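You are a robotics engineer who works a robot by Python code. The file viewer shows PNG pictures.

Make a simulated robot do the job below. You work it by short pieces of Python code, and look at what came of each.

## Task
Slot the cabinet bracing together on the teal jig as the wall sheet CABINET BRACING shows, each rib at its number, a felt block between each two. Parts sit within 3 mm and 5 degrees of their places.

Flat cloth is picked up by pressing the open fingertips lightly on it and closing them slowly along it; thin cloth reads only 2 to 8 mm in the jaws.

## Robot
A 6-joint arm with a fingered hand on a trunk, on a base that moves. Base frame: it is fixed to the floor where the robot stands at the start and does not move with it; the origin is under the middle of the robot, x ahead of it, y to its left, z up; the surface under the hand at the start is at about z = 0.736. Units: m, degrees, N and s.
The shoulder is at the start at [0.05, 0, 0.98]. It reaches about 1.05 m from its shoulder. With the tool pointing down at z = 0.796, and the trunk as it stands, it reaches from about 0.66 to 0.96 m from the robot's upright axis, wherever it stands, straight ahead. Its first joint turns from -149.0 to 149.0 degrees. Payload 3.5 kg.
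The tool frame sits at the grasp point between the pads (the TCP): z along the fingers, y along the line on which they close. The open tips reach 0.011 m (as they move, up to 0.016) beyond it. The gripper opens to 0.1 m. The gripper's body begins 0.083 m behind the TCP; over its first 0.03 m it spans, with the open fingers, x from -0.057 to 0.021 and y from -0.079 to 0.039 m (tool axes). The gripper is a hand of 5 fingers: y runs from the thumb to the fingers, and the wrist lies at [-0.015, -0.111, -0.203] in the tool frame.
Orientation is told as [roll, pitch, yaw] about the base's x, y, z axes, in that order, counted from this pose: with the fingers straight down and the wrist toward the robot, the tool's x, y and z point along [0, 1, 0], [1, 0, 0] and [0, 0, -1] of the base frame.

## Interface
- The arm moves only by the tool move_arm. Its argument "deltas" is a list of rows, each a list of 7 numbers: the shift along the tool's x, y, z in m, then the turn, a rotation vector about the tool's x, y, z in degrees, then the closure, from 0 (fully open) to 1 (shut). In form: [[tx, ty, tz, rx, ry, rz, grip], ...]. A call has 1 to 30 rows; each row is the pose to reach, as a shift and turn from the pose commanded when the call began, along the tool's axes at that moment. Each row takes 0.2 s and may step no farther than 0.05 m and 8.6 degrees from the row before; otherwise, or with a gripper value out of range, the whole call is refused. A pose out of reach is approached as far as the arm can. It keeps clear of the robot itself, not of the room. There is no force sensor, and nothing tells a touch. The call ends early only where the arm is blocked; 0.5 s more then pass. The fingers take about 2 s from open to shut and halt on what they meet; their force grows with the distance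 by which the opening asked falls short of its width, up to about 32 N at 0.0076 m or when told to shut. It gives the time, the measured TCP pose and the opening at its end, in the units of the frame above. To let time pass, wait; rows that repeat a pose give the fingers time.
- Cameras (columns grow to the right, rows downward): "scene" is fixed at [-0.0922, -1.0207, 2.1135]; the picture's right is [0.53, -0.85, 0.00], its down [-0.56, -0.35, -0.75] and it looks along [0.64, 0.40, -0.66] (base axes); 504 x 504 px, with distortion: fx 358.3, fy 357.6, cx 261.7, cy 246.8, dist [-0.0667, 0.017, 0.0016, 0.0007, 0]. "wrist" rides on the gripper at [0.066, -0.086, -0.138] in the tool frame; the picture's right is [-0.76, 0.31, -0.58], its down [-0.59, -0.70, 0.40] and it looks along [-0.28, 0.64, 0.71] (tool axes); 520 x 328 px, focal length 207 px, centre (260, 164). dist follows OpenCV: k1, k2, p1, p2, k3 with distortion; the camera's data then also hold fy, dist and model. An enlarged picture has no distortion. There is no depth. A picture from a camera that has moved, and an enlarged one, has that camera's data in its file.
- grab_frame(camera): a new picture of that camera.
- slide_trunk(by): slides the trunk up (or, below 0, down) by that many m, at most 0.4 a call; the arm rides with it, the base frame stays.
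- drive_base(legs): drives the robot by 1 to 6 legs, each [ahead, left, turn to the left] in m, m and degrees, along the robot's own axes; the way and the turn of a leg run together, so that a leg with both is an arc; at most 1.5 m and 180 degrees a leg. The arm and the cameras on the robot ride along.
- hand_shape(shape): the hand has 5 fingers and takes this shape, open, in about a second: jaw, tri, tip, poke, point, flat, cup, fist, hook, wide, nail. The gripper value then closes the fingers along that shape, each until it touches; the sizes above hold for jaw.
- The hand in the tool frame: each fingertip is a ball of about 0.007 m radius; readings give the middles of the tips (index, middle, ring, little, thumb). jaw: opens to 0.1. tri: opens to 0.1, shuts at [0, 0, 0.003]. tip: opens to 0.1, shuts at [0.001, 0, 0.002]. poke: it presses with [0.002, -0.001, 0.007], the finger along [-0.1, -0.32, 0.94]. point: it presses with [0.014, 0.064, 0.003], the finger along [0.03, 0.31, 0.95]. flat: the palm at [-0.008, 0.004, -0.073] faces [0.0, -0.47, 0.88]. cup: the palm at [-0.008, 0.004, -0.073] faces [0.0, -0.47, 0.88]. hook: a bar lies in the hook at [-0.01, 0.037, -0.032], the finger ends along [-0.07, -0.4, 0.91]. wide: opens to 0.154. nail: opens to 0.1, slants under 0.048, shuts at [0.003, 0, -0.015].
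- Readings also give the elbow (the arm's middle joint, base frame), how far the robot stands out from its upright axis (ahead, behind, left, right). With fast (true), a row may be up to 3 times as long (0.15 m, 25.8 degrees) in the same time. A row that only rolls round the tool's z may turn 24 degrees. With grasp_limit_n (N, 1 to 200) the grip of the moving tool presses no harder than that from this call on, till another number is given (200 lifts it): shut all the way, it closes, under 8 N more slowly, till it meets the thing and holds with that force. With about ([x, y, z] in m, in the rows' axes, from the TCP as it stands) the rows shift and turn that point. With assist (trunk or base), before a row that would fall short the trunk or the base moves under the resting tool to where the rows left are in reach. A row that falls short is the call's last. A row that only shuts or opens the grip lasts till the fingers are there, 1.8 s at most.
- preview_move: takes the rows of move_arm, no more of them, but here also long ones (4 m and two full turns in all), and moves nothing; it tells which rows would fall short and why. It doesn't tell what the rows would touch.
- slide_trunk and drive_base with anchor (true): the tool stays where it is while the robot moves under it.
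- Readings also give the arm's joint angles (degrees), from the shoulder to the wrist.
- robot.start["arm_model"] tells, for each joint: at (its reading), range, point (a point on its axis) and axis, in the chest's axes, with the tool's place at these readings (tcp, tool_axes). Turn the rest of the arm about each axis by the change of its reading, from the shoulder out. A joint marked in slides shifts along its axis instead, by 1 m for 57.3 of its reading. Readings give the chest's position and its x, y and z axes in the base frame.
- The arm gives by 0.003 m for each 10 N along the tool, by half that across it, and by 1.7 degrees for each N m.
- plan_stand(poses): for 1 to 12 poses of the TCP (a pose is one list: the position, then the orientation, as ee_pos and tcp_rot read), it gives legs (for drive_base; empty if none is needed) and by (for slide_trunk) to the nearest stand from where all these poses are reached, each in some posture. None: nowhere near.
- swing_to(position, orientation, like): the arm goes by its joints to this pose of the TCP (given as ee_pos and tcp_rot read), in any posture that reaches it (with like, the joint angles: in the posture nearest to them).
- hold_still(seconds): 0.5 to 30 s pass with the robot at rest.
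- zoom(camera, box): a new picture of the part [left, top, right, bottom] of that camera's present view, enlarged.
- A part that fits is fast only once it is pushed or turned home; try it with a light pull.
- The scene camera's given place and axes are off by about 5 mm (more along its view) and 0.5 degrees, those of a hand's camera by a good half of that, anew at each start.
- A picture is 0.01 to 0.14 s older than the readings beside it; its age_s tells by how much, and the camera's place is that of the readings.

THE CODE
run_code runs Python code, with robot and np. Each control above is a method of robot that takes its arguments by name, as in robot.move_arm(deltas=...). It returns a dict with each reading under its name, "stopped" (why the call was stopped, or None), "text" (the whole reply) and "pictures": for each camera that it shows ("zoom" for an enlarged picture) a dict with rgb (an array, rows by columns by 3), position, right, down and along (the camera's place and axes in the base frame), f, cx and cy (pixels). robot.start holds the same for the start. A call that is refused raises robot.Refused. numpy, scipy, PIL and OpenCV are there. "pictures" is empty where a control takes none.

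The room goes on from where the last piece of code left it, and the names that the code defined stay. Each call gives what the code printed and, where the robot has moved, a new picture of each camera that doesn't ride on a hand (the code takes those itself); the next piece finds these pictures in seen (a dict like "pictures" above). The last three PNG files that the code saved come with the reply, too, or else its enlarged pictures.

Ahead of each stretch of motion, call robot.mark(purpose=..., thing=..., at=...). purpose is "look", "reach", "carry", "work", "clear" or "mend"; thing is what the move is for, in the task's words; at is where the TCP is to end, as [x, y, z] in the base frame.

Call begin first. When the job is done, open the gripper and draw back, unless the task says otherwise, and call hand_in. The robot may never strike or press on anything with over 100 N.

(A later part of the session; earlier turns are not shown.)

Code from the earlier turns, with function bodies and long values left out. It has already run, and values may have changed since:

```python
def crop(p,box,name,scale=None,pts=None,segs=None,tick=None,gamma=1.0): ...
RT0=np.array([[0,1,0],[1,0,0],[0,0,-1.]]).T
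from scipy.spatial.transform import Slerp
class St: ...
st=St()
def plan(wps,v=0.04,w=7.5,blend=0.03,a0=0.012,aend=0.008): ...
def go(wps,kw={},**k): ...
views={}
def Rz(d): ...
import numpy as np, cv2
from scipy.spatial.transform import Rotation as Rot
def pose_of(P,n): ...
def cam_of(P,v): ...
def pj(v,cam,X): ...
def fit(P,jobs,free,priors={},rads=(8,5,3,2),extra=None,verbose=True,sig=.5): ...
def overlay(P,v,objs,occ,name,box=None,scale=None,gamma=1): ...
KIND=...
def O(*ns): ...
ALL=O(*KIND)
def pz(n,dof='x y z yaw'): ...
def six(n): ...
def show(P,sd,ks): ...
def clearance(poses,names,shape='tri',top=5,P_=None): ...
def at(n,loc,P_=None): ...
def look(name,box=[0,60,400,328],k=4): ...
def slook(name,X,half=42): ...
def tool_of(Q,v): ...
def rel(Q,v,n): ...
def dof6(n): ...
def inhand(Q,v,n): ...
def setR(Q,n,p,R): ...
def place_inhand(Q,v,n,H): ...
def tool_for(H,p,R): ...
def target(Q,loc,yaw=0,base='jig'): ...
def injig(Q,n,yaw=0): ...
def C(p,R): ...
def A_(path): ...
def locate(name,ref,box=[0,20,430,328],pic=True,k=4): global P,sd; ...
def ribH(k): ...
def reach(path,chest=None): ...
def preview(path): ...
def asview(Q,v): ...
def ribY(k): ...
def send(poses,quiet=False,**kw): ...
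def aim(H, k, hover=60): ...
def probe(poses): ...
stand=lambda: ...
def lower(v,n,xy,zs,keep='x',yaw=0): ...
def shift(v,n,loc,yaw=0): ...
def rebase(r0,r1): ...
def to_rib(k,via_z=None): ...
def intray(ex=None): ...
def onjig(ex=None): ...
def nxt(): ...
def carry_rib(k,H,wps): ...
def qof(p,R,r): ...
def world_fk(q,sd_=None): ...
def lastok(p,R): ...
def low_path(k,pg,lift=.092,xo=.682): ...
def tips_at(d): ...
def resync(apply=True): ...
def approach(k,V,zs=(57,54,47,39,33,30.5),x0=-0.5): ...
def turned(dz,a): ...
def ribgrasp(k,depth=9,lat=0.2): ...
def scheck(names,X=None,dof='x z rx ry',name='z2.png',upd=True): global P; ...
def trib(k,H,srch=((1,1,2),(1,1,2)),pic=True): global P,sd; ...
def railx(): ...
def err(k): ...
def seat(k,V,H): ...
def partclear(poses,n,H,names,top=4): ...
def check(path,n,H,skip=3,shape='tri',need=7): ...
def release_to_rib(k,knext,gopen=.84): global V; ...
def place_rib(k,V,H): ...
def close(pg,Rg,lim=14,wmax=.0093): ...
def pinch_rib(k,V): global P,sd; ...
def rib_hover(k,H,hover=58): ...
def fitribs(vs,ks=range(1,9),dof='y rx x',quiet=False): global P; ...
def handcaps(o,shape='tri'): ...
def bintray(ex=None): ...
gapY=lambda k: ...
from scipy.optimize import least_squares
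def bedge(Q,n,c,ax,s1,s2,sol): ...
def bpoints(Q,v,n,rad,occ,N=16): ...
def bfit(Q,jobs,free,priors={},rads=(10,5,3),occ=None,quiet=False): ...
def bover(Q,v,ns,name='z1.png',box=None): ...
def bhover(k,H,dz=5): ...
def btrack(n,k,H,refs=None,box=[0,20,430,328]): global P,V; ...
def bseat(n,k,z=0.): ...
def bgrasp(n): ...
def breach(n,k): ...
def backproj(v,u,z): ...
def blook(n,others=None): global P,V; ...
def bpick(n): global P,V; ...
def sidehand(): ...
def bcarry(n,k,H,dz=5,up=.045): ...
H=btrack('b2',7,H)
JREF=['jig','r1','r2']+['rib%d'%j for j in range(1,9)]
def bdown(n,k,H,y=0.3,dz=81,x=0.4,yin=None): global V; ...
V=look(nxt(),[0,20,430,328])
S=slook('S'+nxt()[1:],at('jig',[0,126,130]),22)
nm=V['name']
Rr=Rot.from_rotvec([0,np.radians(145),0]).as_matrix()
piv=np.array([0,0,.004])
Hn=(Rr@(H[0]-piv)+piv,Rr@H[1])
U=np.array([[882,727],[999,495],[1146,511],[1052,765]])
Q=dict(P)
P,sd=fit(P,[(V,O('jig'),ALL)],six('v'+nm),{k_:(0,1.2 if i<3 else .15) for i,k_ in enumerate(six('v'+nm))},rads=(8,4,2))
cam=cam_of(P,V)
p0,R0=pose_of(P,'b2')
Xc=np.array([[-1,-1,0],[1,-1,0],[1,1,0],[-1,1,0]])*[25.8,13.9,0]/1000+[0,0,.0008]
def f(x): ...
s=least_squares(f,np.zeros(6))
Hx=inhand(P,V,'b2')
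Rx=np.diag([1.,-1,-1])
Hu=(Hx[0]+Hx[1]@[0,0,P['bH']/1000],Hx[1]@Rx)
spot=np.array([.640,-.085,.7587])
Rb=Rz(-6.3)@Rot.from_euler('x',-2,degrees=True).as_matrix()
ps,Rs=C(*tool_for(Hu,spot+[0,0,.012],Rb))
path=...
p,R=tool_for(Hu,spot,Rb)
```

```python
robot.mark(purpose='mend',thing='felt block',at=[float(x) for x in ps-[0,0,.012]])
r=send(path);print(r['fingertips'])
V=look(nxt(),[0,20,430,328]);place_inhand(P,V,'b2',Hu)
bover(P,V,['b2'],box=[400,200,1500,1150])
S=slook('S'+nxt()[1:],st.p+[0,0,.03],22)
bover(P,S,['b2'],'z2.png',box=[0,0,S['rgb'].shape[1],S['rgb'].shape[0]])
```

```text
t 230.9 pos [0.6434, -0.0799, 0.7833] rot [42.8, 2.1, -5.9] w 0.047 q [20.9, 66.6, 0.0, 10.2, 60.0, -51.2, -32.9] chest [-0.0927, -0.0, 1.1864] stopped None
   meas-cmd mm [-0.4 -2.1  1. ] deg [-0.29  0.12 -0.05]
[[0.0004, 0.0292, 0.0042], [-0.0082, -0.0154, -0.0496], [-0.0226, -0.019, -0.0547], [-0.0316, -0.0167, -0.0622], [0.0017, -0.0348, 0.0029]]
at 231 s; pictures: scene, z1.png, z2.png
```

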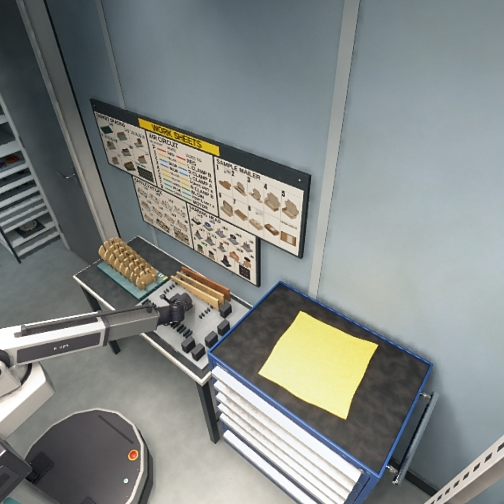

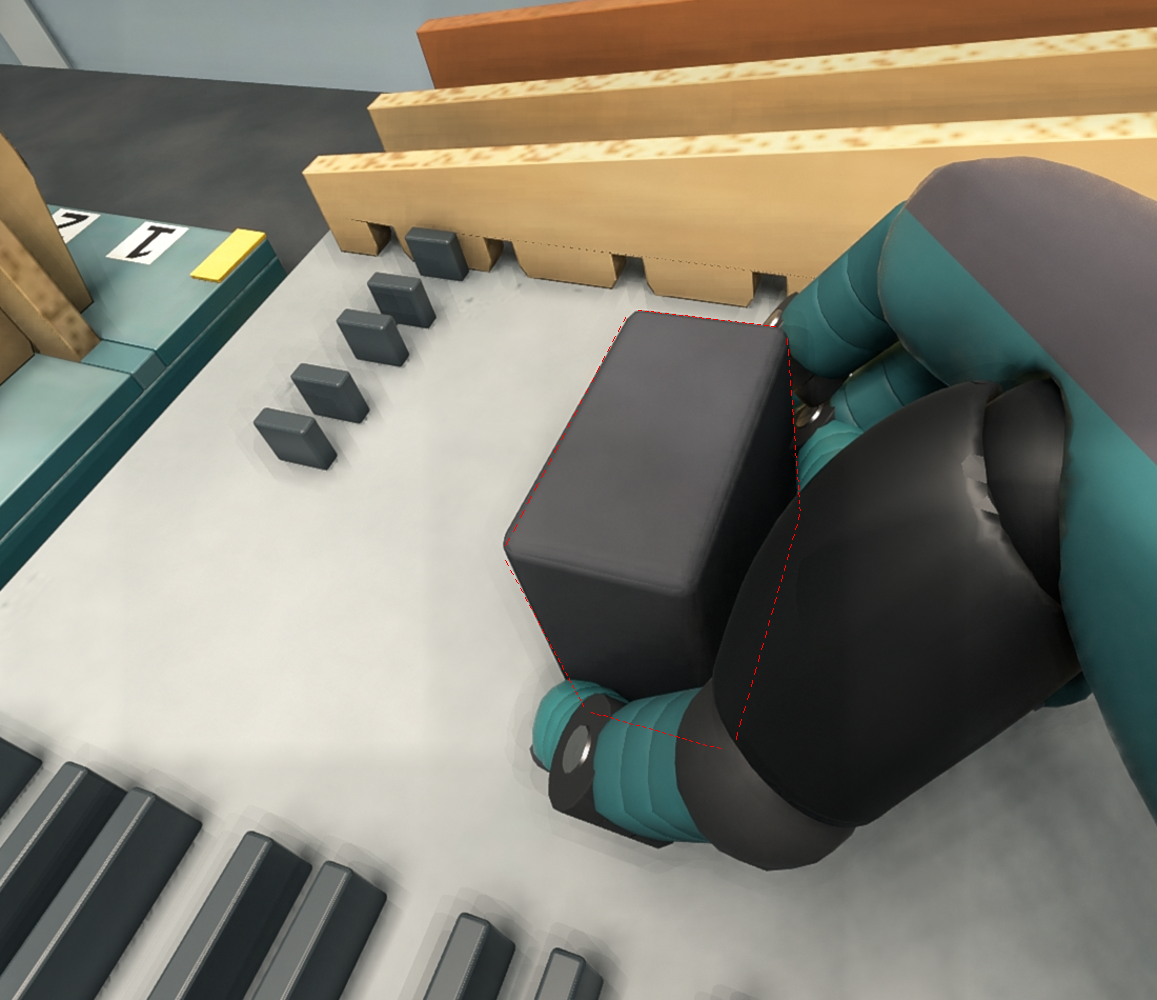

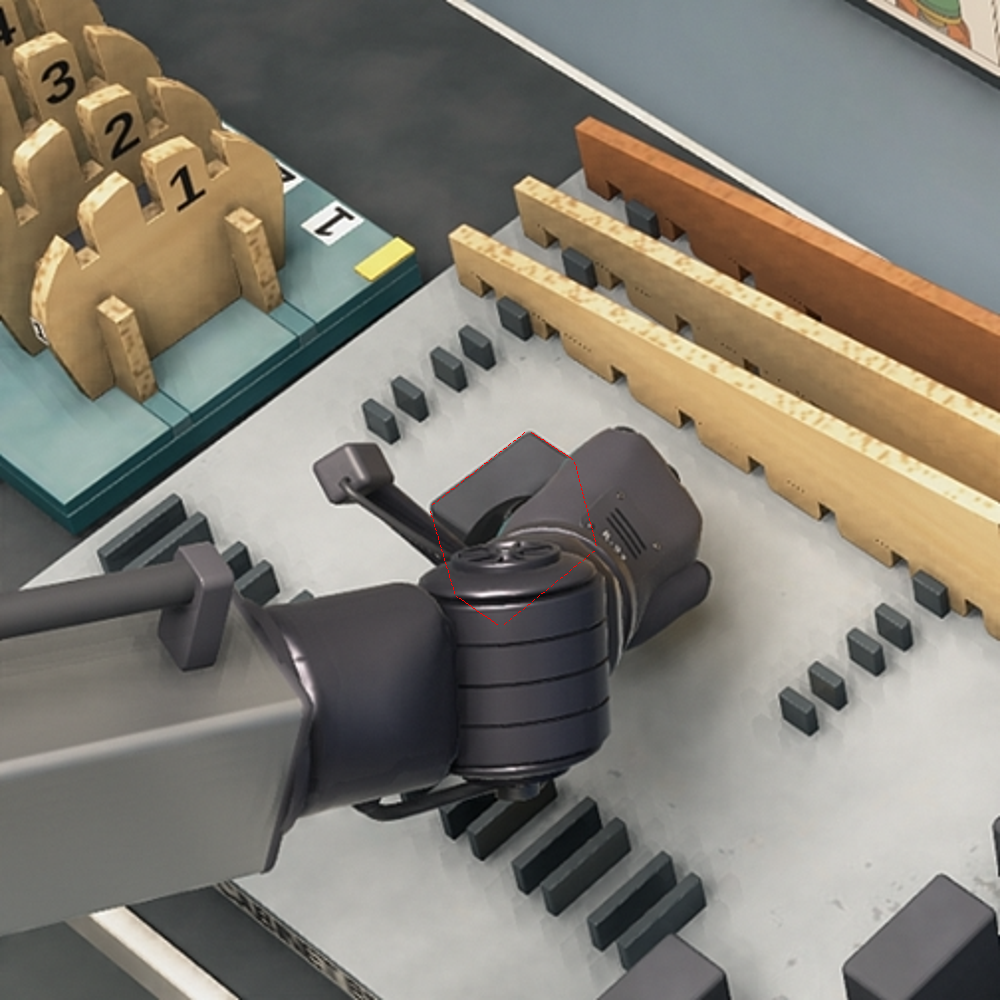

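```python
nm=V['name']
P,sd=fit(P,[(V,O('tA','tB','jig'),ALL)],six('v'+nm),{k:(0,1.2 if i<3 else .15) for i,k in enumerate(six('v'+nm))},rads=(8,4,2));show(P,sd,six('v'+nm))
place_inhand(P,V,'b2',Hu);zb=P['b2.z']-758.7;print('height',zb,[round(P[k],1) for k in dof6('b2')])
pd=st.p-[0,0,(zb-1.0)/1000]
r=go([(pd,None,None)],v=.008,a0=.006,aend=.004)
r=send([(pd,st.R,.41)]);print(r['fingertips'])
V=look(nxt(),[0,20,430,328]);P['b2.z']=758.7;P['b2.rx']=P['b2.ry']=0.
bover(P,V,['b2'],box=[400,200,1500,1150])
```

```text
W105/tA 150/156 med 0.41 in 79%; W105/tB 91/91 med 0.67 in 77%; W105/jig 85/86 med 0.14 in 100%
vW105.0 -0.90(0.29), vW105.1 0.26(0.20), vW105.2 1.76(0.23), vW105.3 -0.05(0.04), vW105.4 -0.03(0.06), vW105.5 -0.09(0.02)
height 13.519393359429955 [np.float64(640.5), np.float64(-86.8), np.float64(772.2), np.float64(-6.5), np.float64(-2.4), np.float64(-0.1)]
t 232.0 pos [0.6441, -0.0774, 0.7709] rot [43.0, 2.0, -6.0] w 0.047 q [20.8, 65.6, 0.0, 10.5, 60.9, -50.6, -34.1] chest [-0.0929, -0.0, 1.1865] stopped None
   meas-cmd mm [0.3 0.4 1.2] deg [-0.1  -0.   -0.16]
t 233.5 pos [0.6425, -0.0784, 0.7699] rot [42.8, 2.0, -6.0] w 0.0613 q [20.8, 65.5, 0.0, 10.5, 60.7, -50.6, -34.0] chest [-0.0927, -0.0, 1.1864] stopped None
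   meas-cmd mm [-1.3 -0.6  0.2] deg [-0.3   0.02 -0.15]
[[0.0005, 0.037, 0.0045], [-0.0088, -0.0117, -0.0341], [-0.0229, -0.0175, -0.0443], [-0.0327, -0.0153, -0.0535], [-0.0003, -0.0382, 0.0025]]
at 233 s; pictures: scene, z1.png
```

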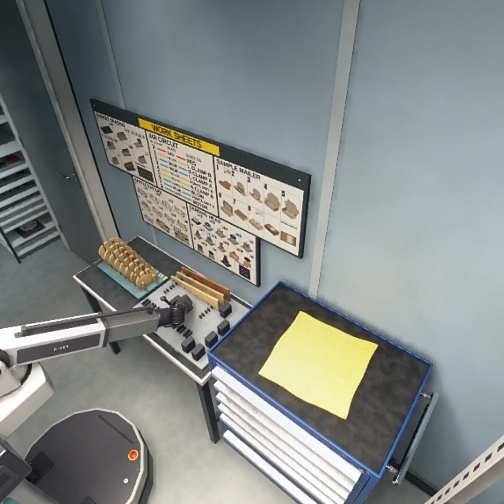

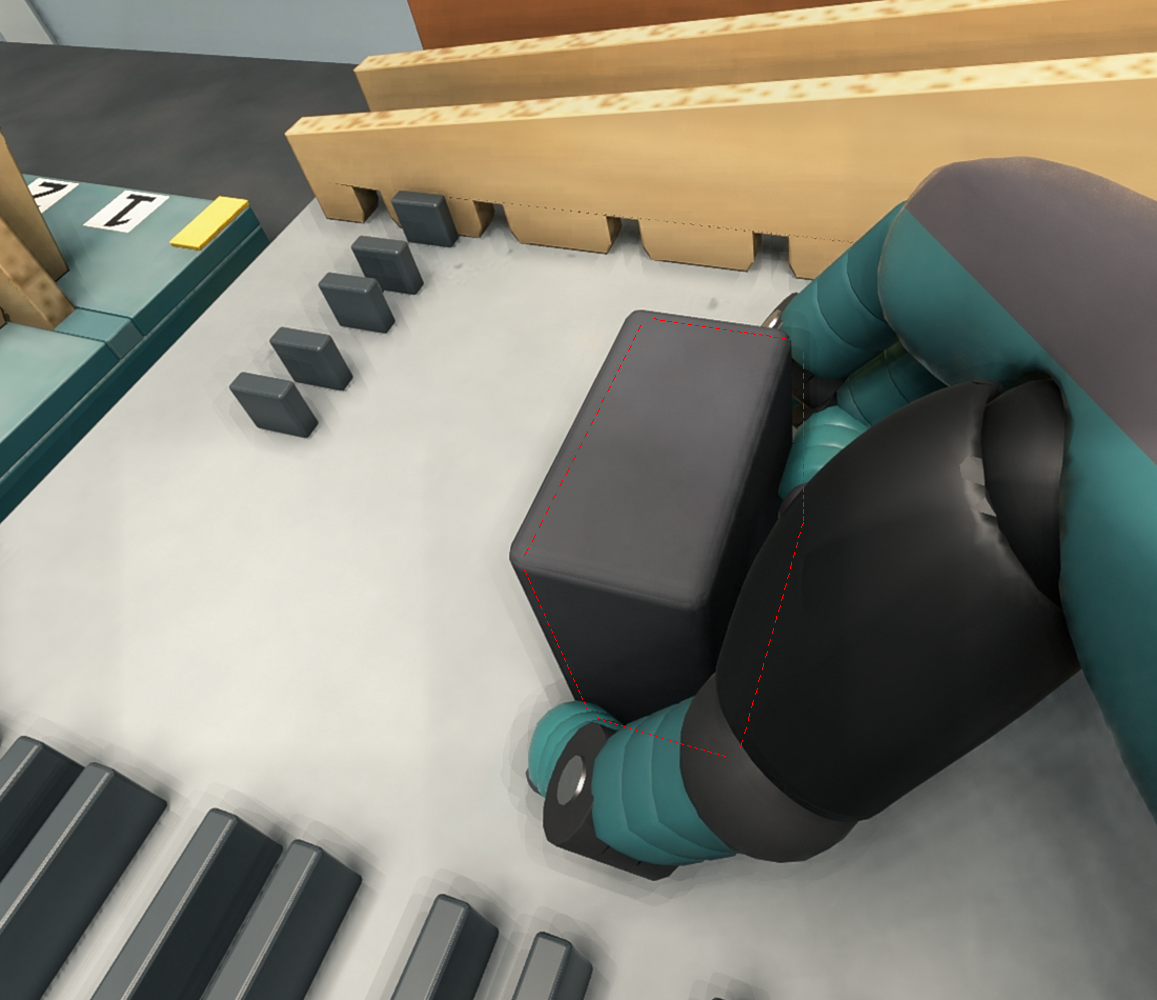

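```python
nm=V['name']
P,sd=fit(P,[(V,O('tA','tB','jig'),ALL)],six('v'+nm),{k:(0,1.2 if i<3 else .15) for i,k in enumerate(six('v'+nm))},rads=(8,4,2),verbose=False)
P,sd=bfit(P,[(V,'b2')],pz('b2','x y yaw'),{k:(P[k],2) for k in pz('b2','x y yaw')},rads=(25,12,6,3));show(P,sd,pz('b2','x y yaw'));print(rel(P,V,'b2'))
pg,Rg=C(*bgrasp('b2'));Rm=Slerp([0,1],Rot.from_matrix([st.R,Rg]))([.35]).as_matrix()[0]
p1=st.p-st.R[:,2]*.035
path=plan([(p1,None,.28),(pg+[0,-.028,.016],Rm,.28),(pg+[0,0,.02],Rg,.28)],v=.025,w=7,blend=.012,a0=.008)
print(len(path))
for q in A_(path): clearance([q],['b2'],'tip',top=3)
```

```text
bfit n 41 edges [3] med 0.09 in 100%
b2.x 640.82(0.03), b2.y -84.59(0.02), b2.yaw -5.94(0.09)
(array([ 2.6347,  6.1077, 12.041 ]), array([42.698 ,  1.9452, -0.1382]))
10
clear mm: [('b2', 'middle', 1.7), ('b2', 'index1', 2.0), ('b2', 'thumb', 2.3)]
clear mm: [('b2', 'thumb', 5.0), ('b2', 'index', 8.4), ('b2', 'thumb1', 10.8)]
clear mm: [('b2', 'thumb', 6.7), ('b2', 'index', 12.1), ('b2', 'thumb1', 16.6)]
clear mm: [('b2', 'thumb', 8.1), ('b2', 'index', 13.7), ('b2', 'thumb1', 24.2)]
clear mm: [('b2', 'thumb', 12.4), ('b2', 'index', 16.5), ('b2', 'thumb1', 31.2)]
clear mm: [('b2', 'thumb', 11.5), ('b2', 'index', 15.3), ('b2', 'thumb1', 30.1)]
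clear mm: [('b2', 'thumb', 11.9), ('b2', 'index', 15.0), ('b2', 'thumb1', 30.0)]
clear mm: [('b2', 'thumb', 12.9), ('b2', 'index', 15.0), ('b2', 'thumb1', 31.2)]
clear mm: [('b2', 'thumb', 13.6), ('b2', 'index', 15.0), ('b2', 'thumb1', 32.0)]
clear mm: [('b2', 'thumb', 13.9), ('b2', 'index', 15.0), ('b2', 'thumb1', 32.4)]
at 233 s; pictures: none, as the robot has not moved
```

```python
robot.mark(purpose='mend',thing='felt block',at=[float(x) for x in pg])
r=send(path);print(r['fingertips'])
blook('b2')
```

```text
t 236.6 pos [0.6423, -0.0852, 0.8291] rot [0.0, -0.2, -6.1] w 0.0698 q [8.7, 74.9, 0.0, 6.8, 2.9, -37.9, -4.4] chest [-0.0927, 0.0003, 1.1864] stopped None
   meas-cmd mm [-0.  -0.5 -1.1] deg [-0.02 -0.2  -0.16]
[[0.0001, 0.0409, 0.0033], [-0.0094, -0.0115, -0.0321], [-0.0239, -0.0172, -0.0407], [-0.0332, -0.0155, -0.0487], [0.0006, -0.0431, 0.0023]]
bfit n 79 edges [5] med 0.05 in 100%
vW108.0 0.60(0.43), vW108.1 0.79(0.47), vW108.2 0.47(0.37), vW108.3 -0.11(0.05), vW108.4 0.00(0.05), vW108.5 -0.11(0.05), b2.x 640.60(0.54), b2.y -84.52(0.53), b2.yaw -5.92(0.10)
tool in block [ 2.723   0.0864 69.9869] [ 0.1085 -0.2048 -0.1744]
at 237 s; pictures: scene, z1.png
```

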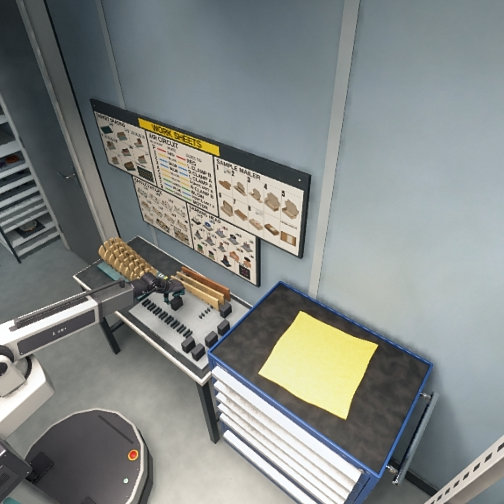

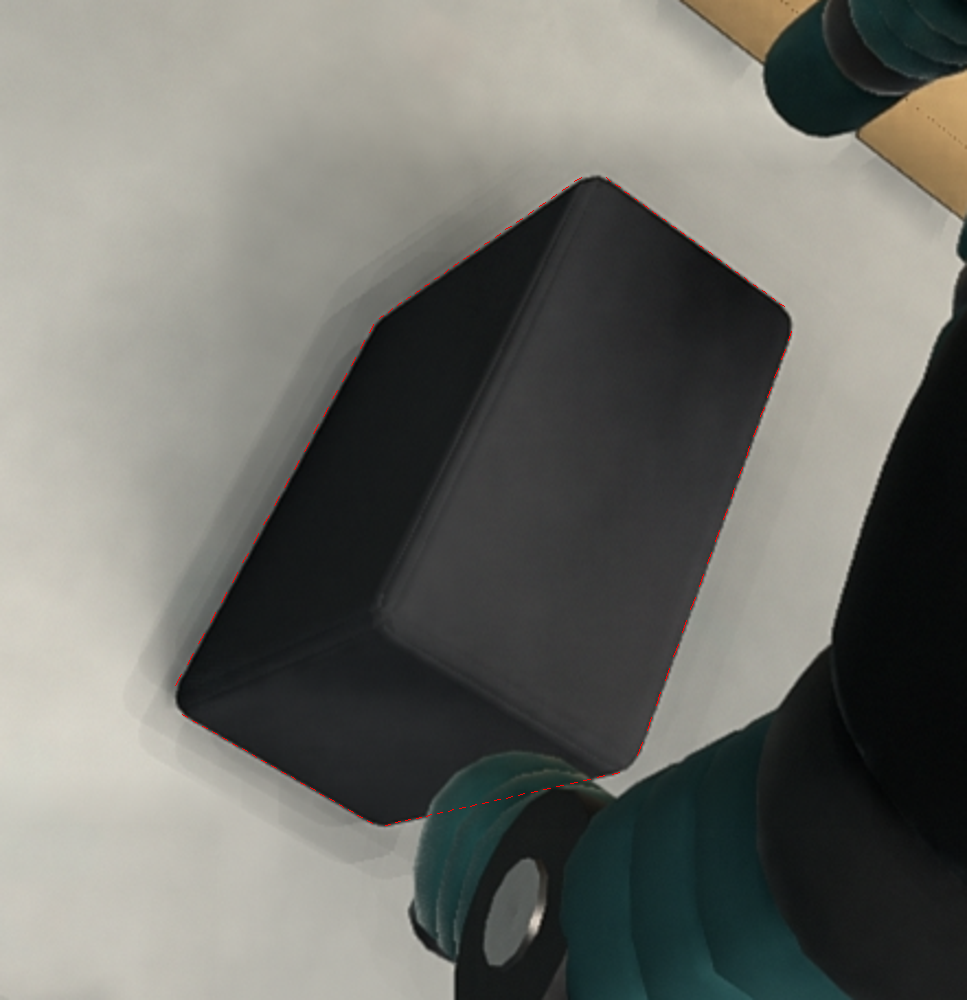

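```python
H=bpick('b2')
def bhover(k,H,dz=4):
    p,R=target(P,[0.2,gapY(k)-4,ribH(k+1)+dz]);return C(*tool_for(H,p,R))
r=bcarry('b2',7,H,dz=4)
H=btrack('b2',7,H)
```

```text
t 237.7 pos [0.6414, -0.0854, 0.811] rot [0.1, -0.2, -6.1] w 0.0698 q [8.8, 73.2, 0.0, 7.0, 3.2, -36.2, -4.7] chest [-0.0927, 0.0003, 1.1864] stopped None
   meas-cmd mm [ 0.8 -0.8 -1.2] deg [ 0.08 -0.21 -0.16]
closed 239.2 0.048 [[0.0002, 0.0289, 0.004], [-0.0093, -0.0136, -0.035], [-0.0225, -0.0177, -0.0421], [-0.0328, -0.0154, -0.0526], [0.0006, -0.035, 0.0031]]
vW109.0 1.27(0.47), vW109.1 0.65(0.39), vW109.2 -0.46(0.28), vW109.3 -0.12(0.09), vW109.4 -0.01(0.10), vW109.5 -0.09(0.04)
bfit n 60 edges [5] med 0.06 in 100%
b2.x 638.10(0.05), b2.y -84.32(0.05), b2.z 759.55(0.16), b2.yaw -5.85(0.11), b2.rx -0.12(0.10), b2.ry -0.39(0.26)
tool in block [ 3.0874 -0.7764 51.7929] [ 0.1276  0.2094 -0.2906]
16 rows
boom 0.588..0.761 (0.480..0.811), wrist bend 38..61 (115)
part clear mm: [('rib8', 8.8), ('rib7', 10.2), ('rib6', 21.2), ('rib5', 24.1)]
clear mm: [('rib8', 'index', 49.0), ('rib8', 'thumb', 49.6), ('rib7', 'thumb', 52.1), ('rib7', 'index', 52.5), ('rib6', 'thumb', 64.2)]
t 243.4 pos [0.7107, 0.4112, 0.9562] rot [0.1, 0.3, -7.3] w 0.0463 q [-32.6, 88.0, 0.0, 16.1, -25.8, -60.8, 47.1] chest [-0.0928, 0.0022, 1.1865] stopped None
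   meas-cmd mm [ 0.6  2.4 -1.8] deg [-0.02  0.09  0.26]
vW110.0 2.13(0.25), vW110.1 1.40(0.19), vW110.2 2.51(0.14), vW110.3 0.21(0.04), vW110.4 -0.34(0.04), vW110.5 0.16(0.02)
bfit n 60 edges [5] med 0.08 in 98%
b2.x 709.18(0.06), b2.y 410.42(0.05), b2.z 904.75(0.19), b2.yaw -7.12(0.11), b2.rx -0.23(0.13), b2.ry -0.54(0.33)
tool in block [ 3.06   -0.6391 51.3813] [ 0.6461  0.7716 -0.2163]
block in gap [  2.7  -3.3 144.7] [-0.23 -0.54  0.15]
rib7 [0.4 0.9 0.3] [0.69 0.   0.  ] sd rx 0.12
rib8 [ 0.8 -1.1  0.3] [-1.48  0.    0.  ] sd rx 0.06
at 243 s; pictures: scene, z2.png, z1.png
```

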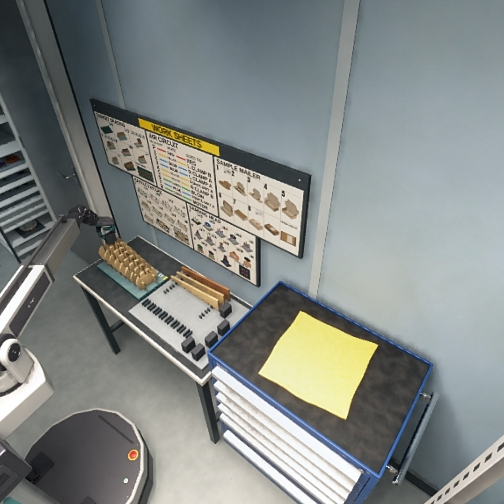

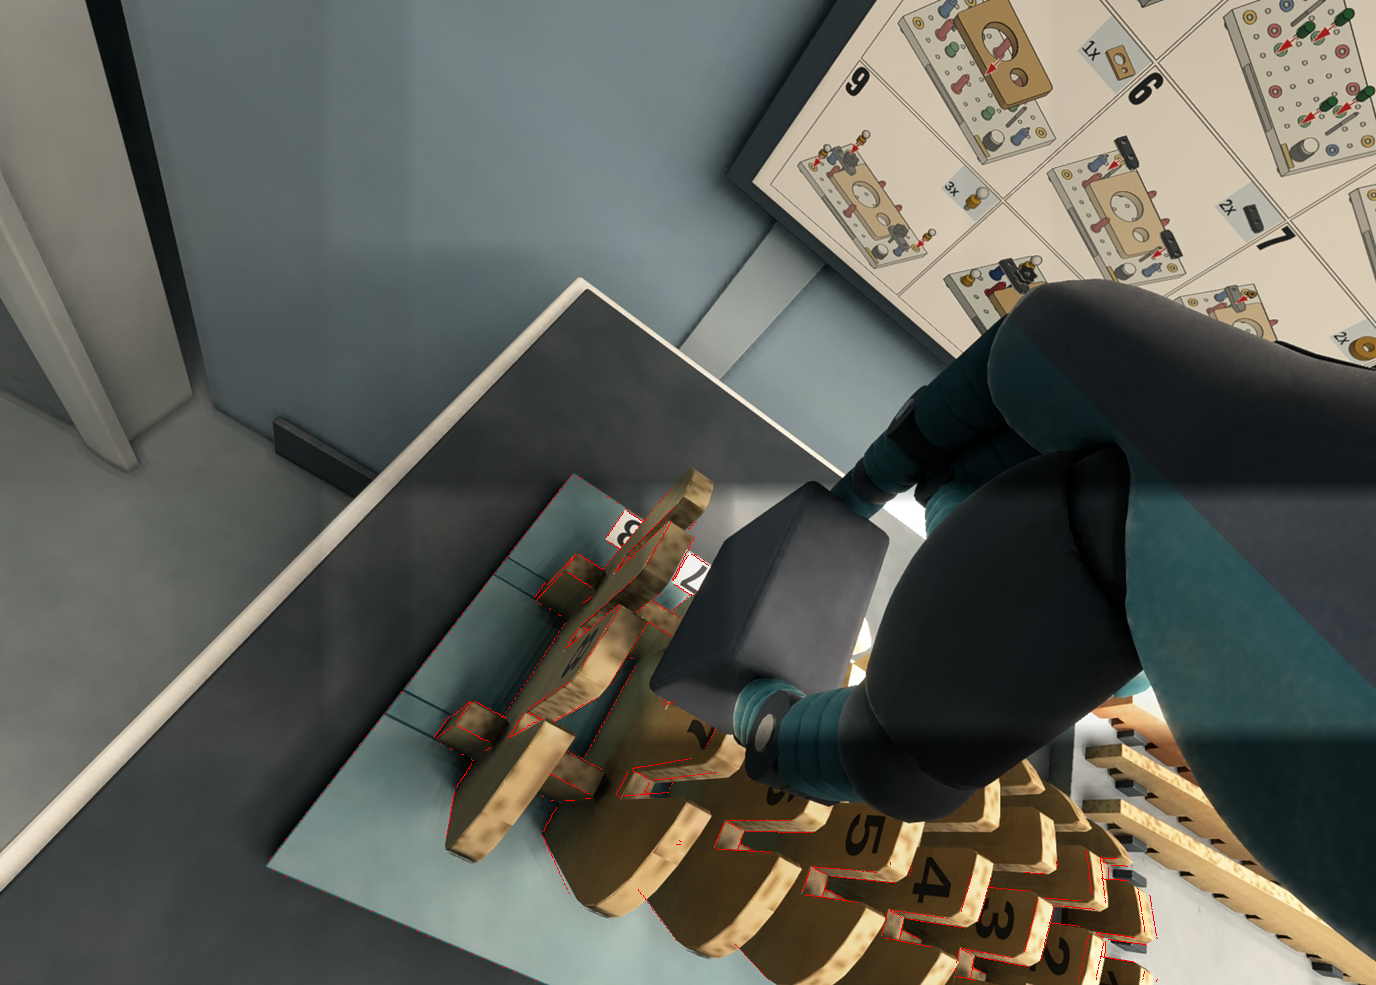

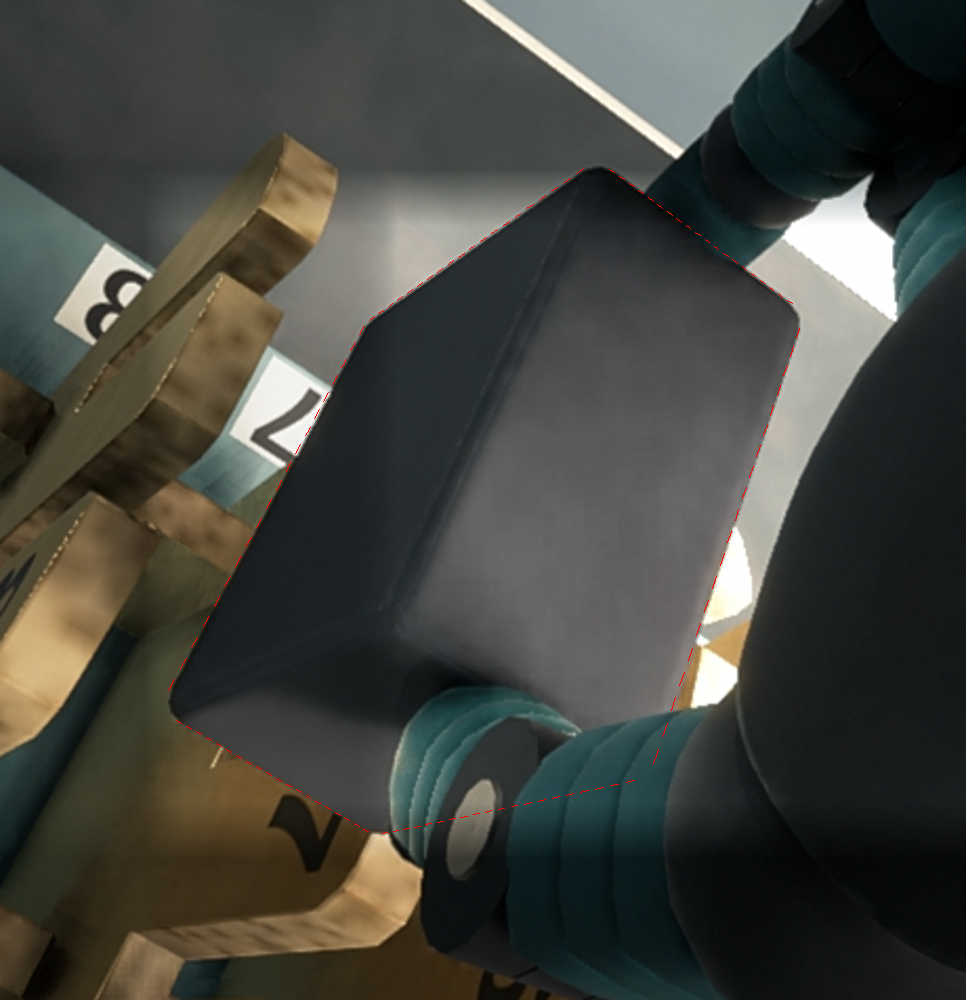

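```python
def refit(vs,ks=range(1,9),rails=True,S=None):
    global P
    free=[];pr={}
    for v in vs:
        for i,k in enumerate(six('v'+v['name'])): free.append(k);pr[k]=(0,1.2 if i<3 else .12)
    for k in ks:
        n='rib%d'%k;c=target(P,[0.3,ribY(k),.3])[0]*1000
        p_={n+'.x':(c[0],1.2),n+'.y':(c[1],.8),n+'.rx':(0,1.5),n+'.ry':(0,.4),n+'.z':(c[2],.5)};pr.update(p_);free+=list(p_)
    if rails:
        for n in('r1','r2'):
            p_={n+'.x':(P[n+'.x'],.7),n+'.y':(P[n+'.y'],.7),n+'.ry':(0,1.5)};pr.update(p_);free+=list(p_)
    names=['jig','r1','r2']+['rib%d'%k for k in ks]
    P,sd=fit(P,[(v,O(*names),ALL) for v in vs]+([(S,O(*names),ALL)] if S is not None else []),free,pr,rads=(8,5,3,2),verbose=False)
    for v in vs: show(P,sd,six('v'+v['name']))
    for k in ks:
        n='rib%d'%k;pos,e=injig(P,n);top=pose_of(P,'jig')[1].T@(at(n,[0,0,ribH(k)])-pose_of(P,'jig')[0])*1000
        print(n,(pos-[0,ribY(k),0]).round(1),e.round(2),'top',(top[:2]-[0,ribY(k)]).round(1),'sd rx %.2f'%sd[n+'.rx'])
    if rails:
        for n in('r1','r2'): print(n,*[x.round(2) for x in injig(P,n)])
refit([V,views['W103']],ks=range(3,9))
place_inhand(P,V,'b2',H);pos,e=injig(P,'b2');print('block in gap',(pos-[0,gapY(7),0]).round(1),e.round(2))
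overlay(P,V,O(*JREF),ALL,'z1.png',box=[300,550,1500,1232])
```

```text
vW110.0 0.47(0.41), vW110.1 0.34(0.40), vW110.2 1.97(0.24), vW110.3 0.05(0.06), vW110.4 -0.04(0.06), vW110.5 0.08(0.04)
vW103.0 -1.13(0.36), vW103.1 0.32(0.33), vW103.2 0.06(0.19), vW103.3 -0.10(0.06), vW103.4 0.12(0.07), vW103.5 0.11(0.04)
rib3 [-0.3 -0.5  0.4] [-0.04  0.09 -0.  ] top [-0.2 -0.4] sd rx 0.36
rib4 [-0.3 -0.5  0.4] [-0.03  0.07 -0.  ] top [-0.1 -0.4] sd rx 0.31
rib5 [-0.1 -0.3  0.3] [0.17 0.11 0.  ] top [ 0.1 -0.7] sd rx 0.40
rib6 [-0.  -0.3  0.4] [0.2  0.01 0.  ] top [ 0.  -0.7] sd rx 0.21
rib7 [-0.1  1.2  0.2] [2.22 0.06 0.  ] top [ 0.1 -4.1] sd rx 0.10
rib8 [-0.3 -1.6  0.7] [-2.09  0.09 -0.  ] top [-0.1  3.6] sd rx 0.07
r1 [34.    0.01 -7.8 ] [0.02 0.17 0.16]
r2 [-34.04  -0.16  -7.7 ] [-0.   -0.28  0.  ]
block in gap [  2.5  -2.5 145. ] [-0.54 -0.56 -0.  ]
at 243 s; pictures: z1.png
```

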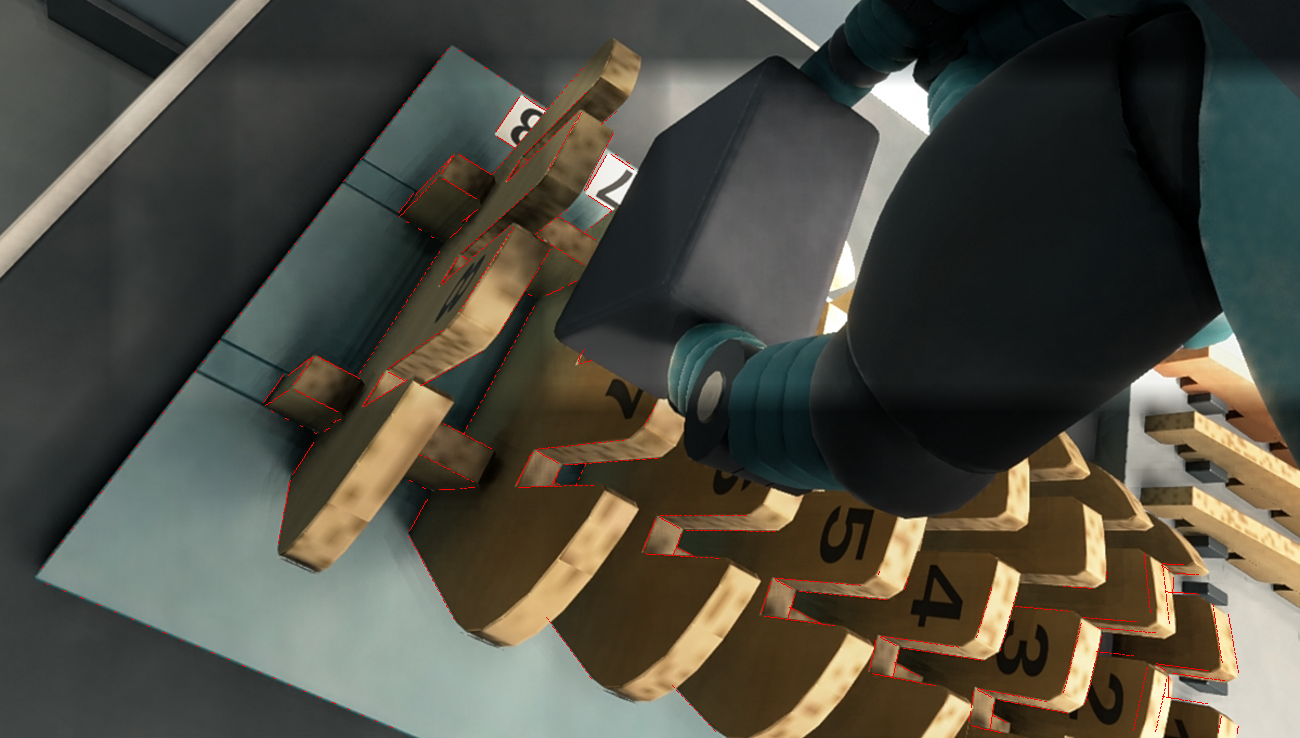

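```python
def bdown(n,k,H,y=0.3,dz=81,x=0.2,yin=None,zin=1.5):
    global V
    z=ribH(k)-dz;p,R=shift(V,n,[x,gapY(k)+y,z]);wp=[(p,R,None)]
    if yin is not None: wp=[(shift(V,n,[x,gapY(k)+yin,ribH(k)+zin])[0],R,None)]+wp
    r=go(wp,v=.018,a0=.004,aend=.005,blend=.002);print(r['fingertips'])
    V=locate(nxt(),JREF,pic=False);place_inhand(P,V,n,H);pos,e=injig(P,n);print('block in gap',(pos-[0,gapY(k),0]).round(1),e.round(2))
    fitribs([V],[j for j in (k,k+1,k+2) if j<9],dof='y rx');bover(P,V,[n])
robot.mark(purpose='carry',thing='felt block',at=[float(x) for x in tool_for(H,*target(P,[0,gapY(7),ribH(7)-81]))[0]])
bdown('b2',7,H,y=-.3,yin=-.5,zin=3)
```

```text
t 245.5 pos [0.7082, 0.4096, 0.8676] rot [0.1, 0.3, -7.3] w 0.0463 q [-32.6, 81.3, 0.0, 16.4, -27.8, -54.8, 50.7] chest [-0.0929, 0.0022, 1.1866] stopped None
   meas-cmd mm [ 0.1 -1.7 -1. ] deg [-0.02  0.09  0.26]
[[0.0002, 0.0289, 0.004], [-0.0075, -0.0161, -0.0493], [-0.0233, -0.0188, -0.0553], [-0.0319, -0.0167, -0.0621], [-0.0001, -0.0335, 0.0034]]
W111/jig 73/75 med 0.26 in 100%; W111/r1 36/39 med 0.17 in 83%; W111/r2 38/43 med 0.62 in 84%; W111/rib1 5/9 med 2.56 in 40%; W111/rib2 6/18 med 0.69 in 67%; W111/rib3 34/42 med 0.43 in 94%; W111/rib4 72/75 med 0.41 in 93%; W111/rib5 70/71 med 0.32 in 99%; W111/rib6 5/6 med 0.73 in 100%; W111/rib7 19/59 med 0.47 in 100%; W111/rib8 194/203 med 0.38 in 91%
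vW111.0 -2.46(0.14), vW111.1 -0.05(0.12), vW111.2 0.24(0.08), vW111.3 -0.17(0.03), vW111.4 0.31(0.03), vW111.5 -0.06(0.02)
block in gap [-0.4 -3.1 56.4] [-0.93 -0.67 -0.02]
rib7 [0.  0.3 0.2] [1.68 0.06 0.  ] sd rx 0.15
rib8 [-0.3 -1.3  0.7] [-1.97  0.09 -0.  ] sd rx 0.03
at 245 s; pictures: scene, z1.png
```

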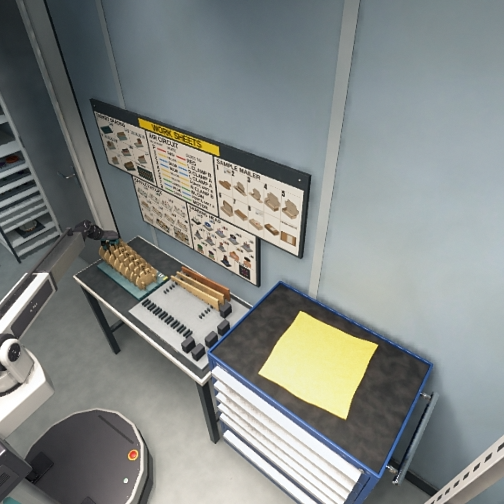

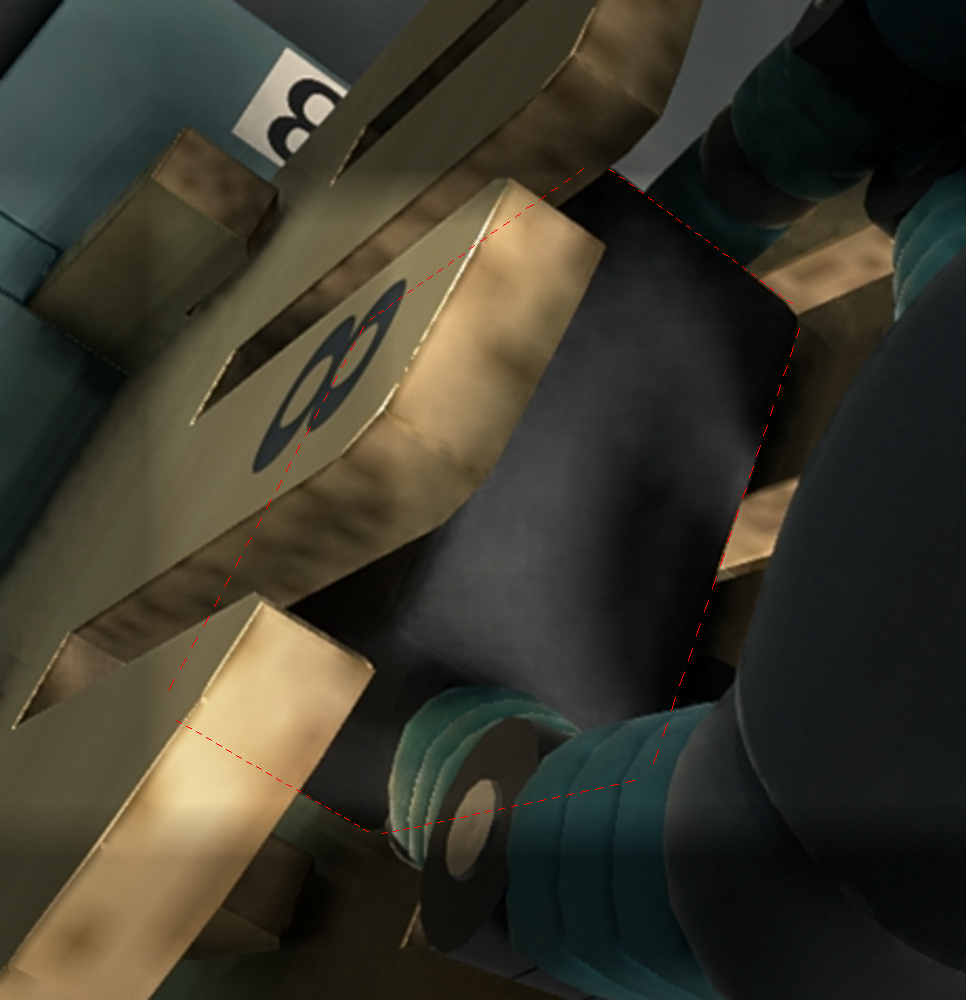

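```python
def brelease(n,k,g=.33):
    global V
    robot.mark(purpose='clear',thing='felt block',at=[float(x) for x in st.p+[0,0,.05]])
    r=send([(st.p,st.R,g)]);print(r['fingertips'])
    bseat(n,k)
    V=locate(nxt(),JREF,pic=False)
    bover(P,V,[n])
brelease('b2',7)
S=slook('S'+nxt()[1:],at('jig',[0,126,70]),22);bover(P,S,['b2'],'z2.png',box=[0,0,S['rgb'].shape[1],S['rgb'].shape[0]])
```

```text
t 250.6 pos [0.7079, 0.41, 0.8658] rot [0.0, 0.3, -7.3] w 0.0609 q [-32.7, 81.3, 0.0, 16.5, -27.8, -54.9, 50.7] chest [-0.0928, 0.0023, 1.1865] stopped None
   meas-cmd mm [-0.2 -1.3 -2.8] deg [-0.11  0.11  0.26]
[[0.0, 0.0398, 0.0026], [-0.0079, -0.0116, -0.0317], [-0.0224, -0.0158, -0.0414], [-0.0331, -0.016, -0.0493], [0.0001, -0.042, 0.0031]]
W112/jig 73/75 med 0.28 in 100%; W112/r1 36/39 med 0.63 in 61%; W112/r2 33/42 med 0.51 in 88%; W112/rib1 8/9 med 2.10 in 12%; W112/rib2 7/17 med 1.31 in 43%; W112/rib3 36/39 med 0.34 in 86%; W112/rib4 70/73 med 0.40 in 96%; W112/rib5 70/72 med 0.27 in 99%; W112/rib6 5/6 med 1.07 in 40%; W112/rib7 65/73 med 0.76 in 68%; W112/rib8 71/203 med 0.97 in 51%
vW112.0 -1.62(0.18), vW112.1 -0.28(0.15), vW112.2 -0.20(0.09), vW112.3 0.02(0.04), vW112.4 0.30(0.04), vW112.5 -0.05(0.02)
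at 251 s; pictures: scene, z1.png, z2.png
```

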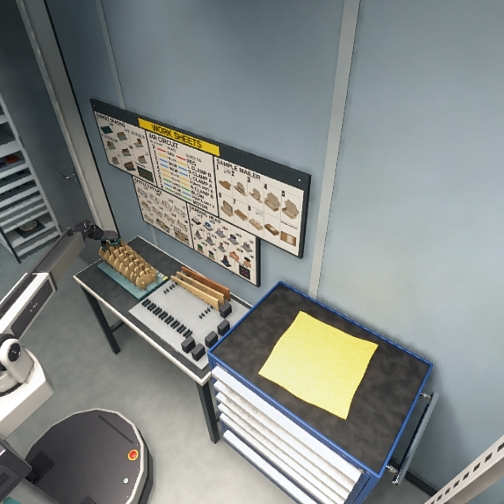

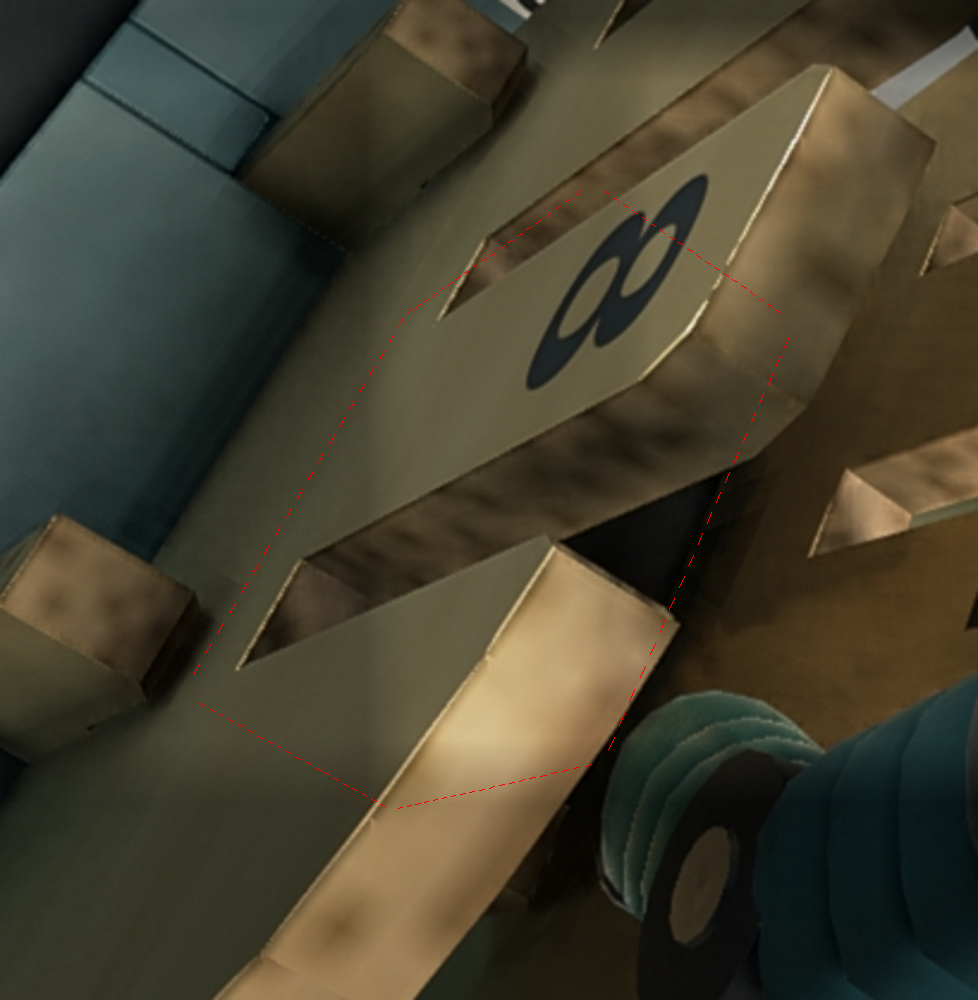

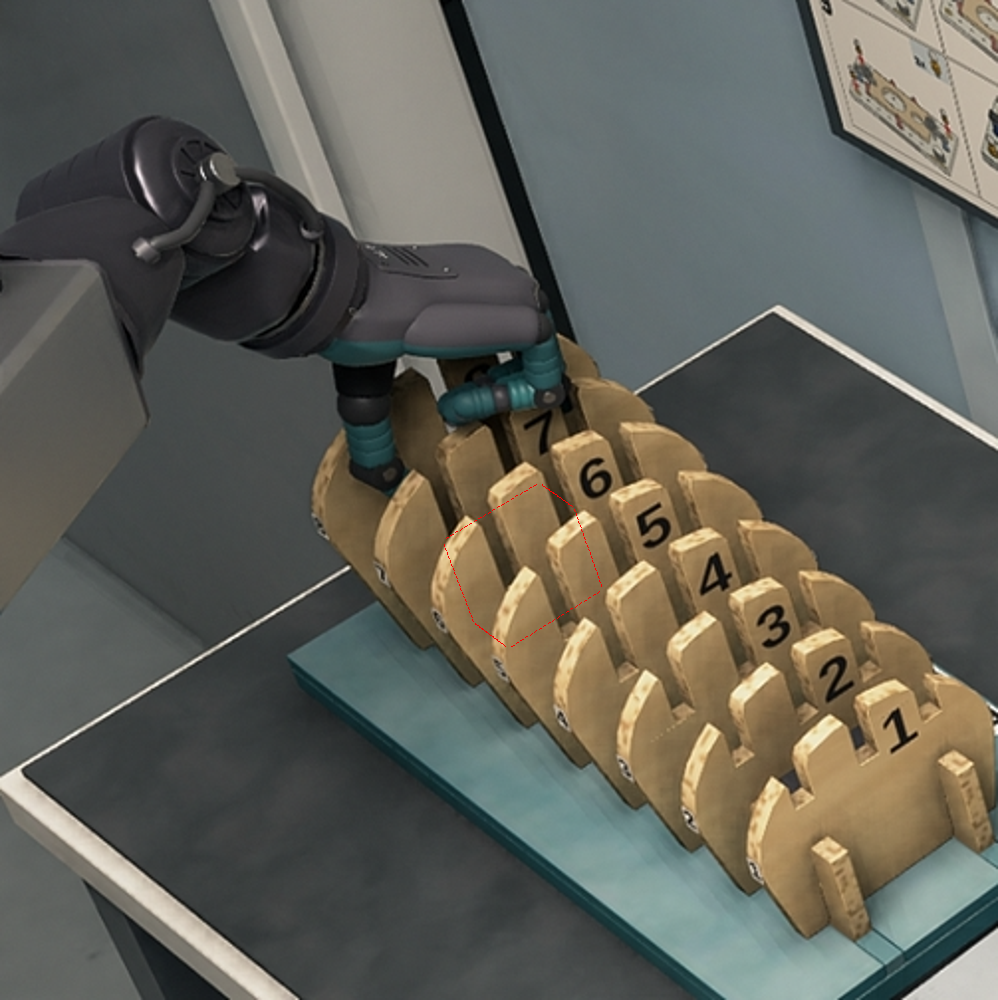

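```python
def breach(n,k,g=None,hz=.022,via=None):
    pg,Rg=C(*bgrasp(n));p0=st.p.copy();zt=.760+(ribH(k)+24)/1000
    pm=target(P,[0,-185,0])[0];pm[2]=max(.760+.128,zt-.02*(k>2))
    wp=[(np.r_[p0[:2],zt+.012],None,None),(pm,None,None)]+(via or [])+[(pg+[0,0,hz+.035],Rg,None),(pg+[0,0,hz],Rg,None)]
    path=plan(wp,v=.045,blend=.025,aend=.006)
    print(len(path),'rows');reach(path);clearance(A_(path[1:]),[m for m in KIND],'tip',top=5);clearance(A_([(pg,Rg,st.g)]),[m for m in KIND],'tip',top=5)
    return path,pg
path,pg=breach('b3',7)
```

```text
23 rows
boom 0.614..0.766 (0.480..0.811), wrist bend 44..59 (115)
clear mm: [('b3', 'thumb', 13.5), ('b3', 'index', 14.5), ('rib8', 'index', 15.8), ('rib8', 'thumb', 16.5), ('rib7', 'thumb', 16.8)]
clear mm: [('b3', 'thumb', 5.9), ('b3', 'index', 7.3), ('b3', 'thumb1', 16.2), ('b3', 'middle', 17.0), ('tB', 'index', 22.1)]
at 251 s; pictures: none, as the robot has not moved
```

```python
robot.mark(purpose='reach',thing='felt block',at=[float(x) for x in pg])
r=send(path);print(r['fingertips'])
blook('b3')
```

```text
t 256.0 pos [0.7303, -0.3148, 0.8322] rot [0.1, 0.0, -6.1] w 0.0609 q [25.5, 78.2, 0.0, 15.4, 16.9, -44.2, -28.3] chest [-0.0924, -0.0006, 1.187] stopped None
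   meas-cmd mm [ 0.8 -2.  -0. ] deg [ 0.1  -0.01  0.07]
[[0.0, 0.0398, 0.0026], [-0.009, -0.0116, -0.0324], [-0.0224, -0.0158, -0.0414], [-0.0331, -0.016, -0.0493], [0.0001, -0.042, 0.0031]]
bfit n 118 edges [5, 3] med 0.04 in 100%
vW114.0 -1.23(0.39), vW114.1 0.08(0.43), vW114.2 1.21(0.33), vW114.3 0.04(0.05), vW114.4 0.05(0.05), vW114.5 0.07(0.05), b3.x 728.19(0.47), b3.y -312.69(0.47), b3.yaw -6.23(0.10)
tool in block [ 2.7066 -1.2597 72.7689] [-0.0031 -0.1686  0.2017]
at 256 s; pictures: scene, z1.png
```

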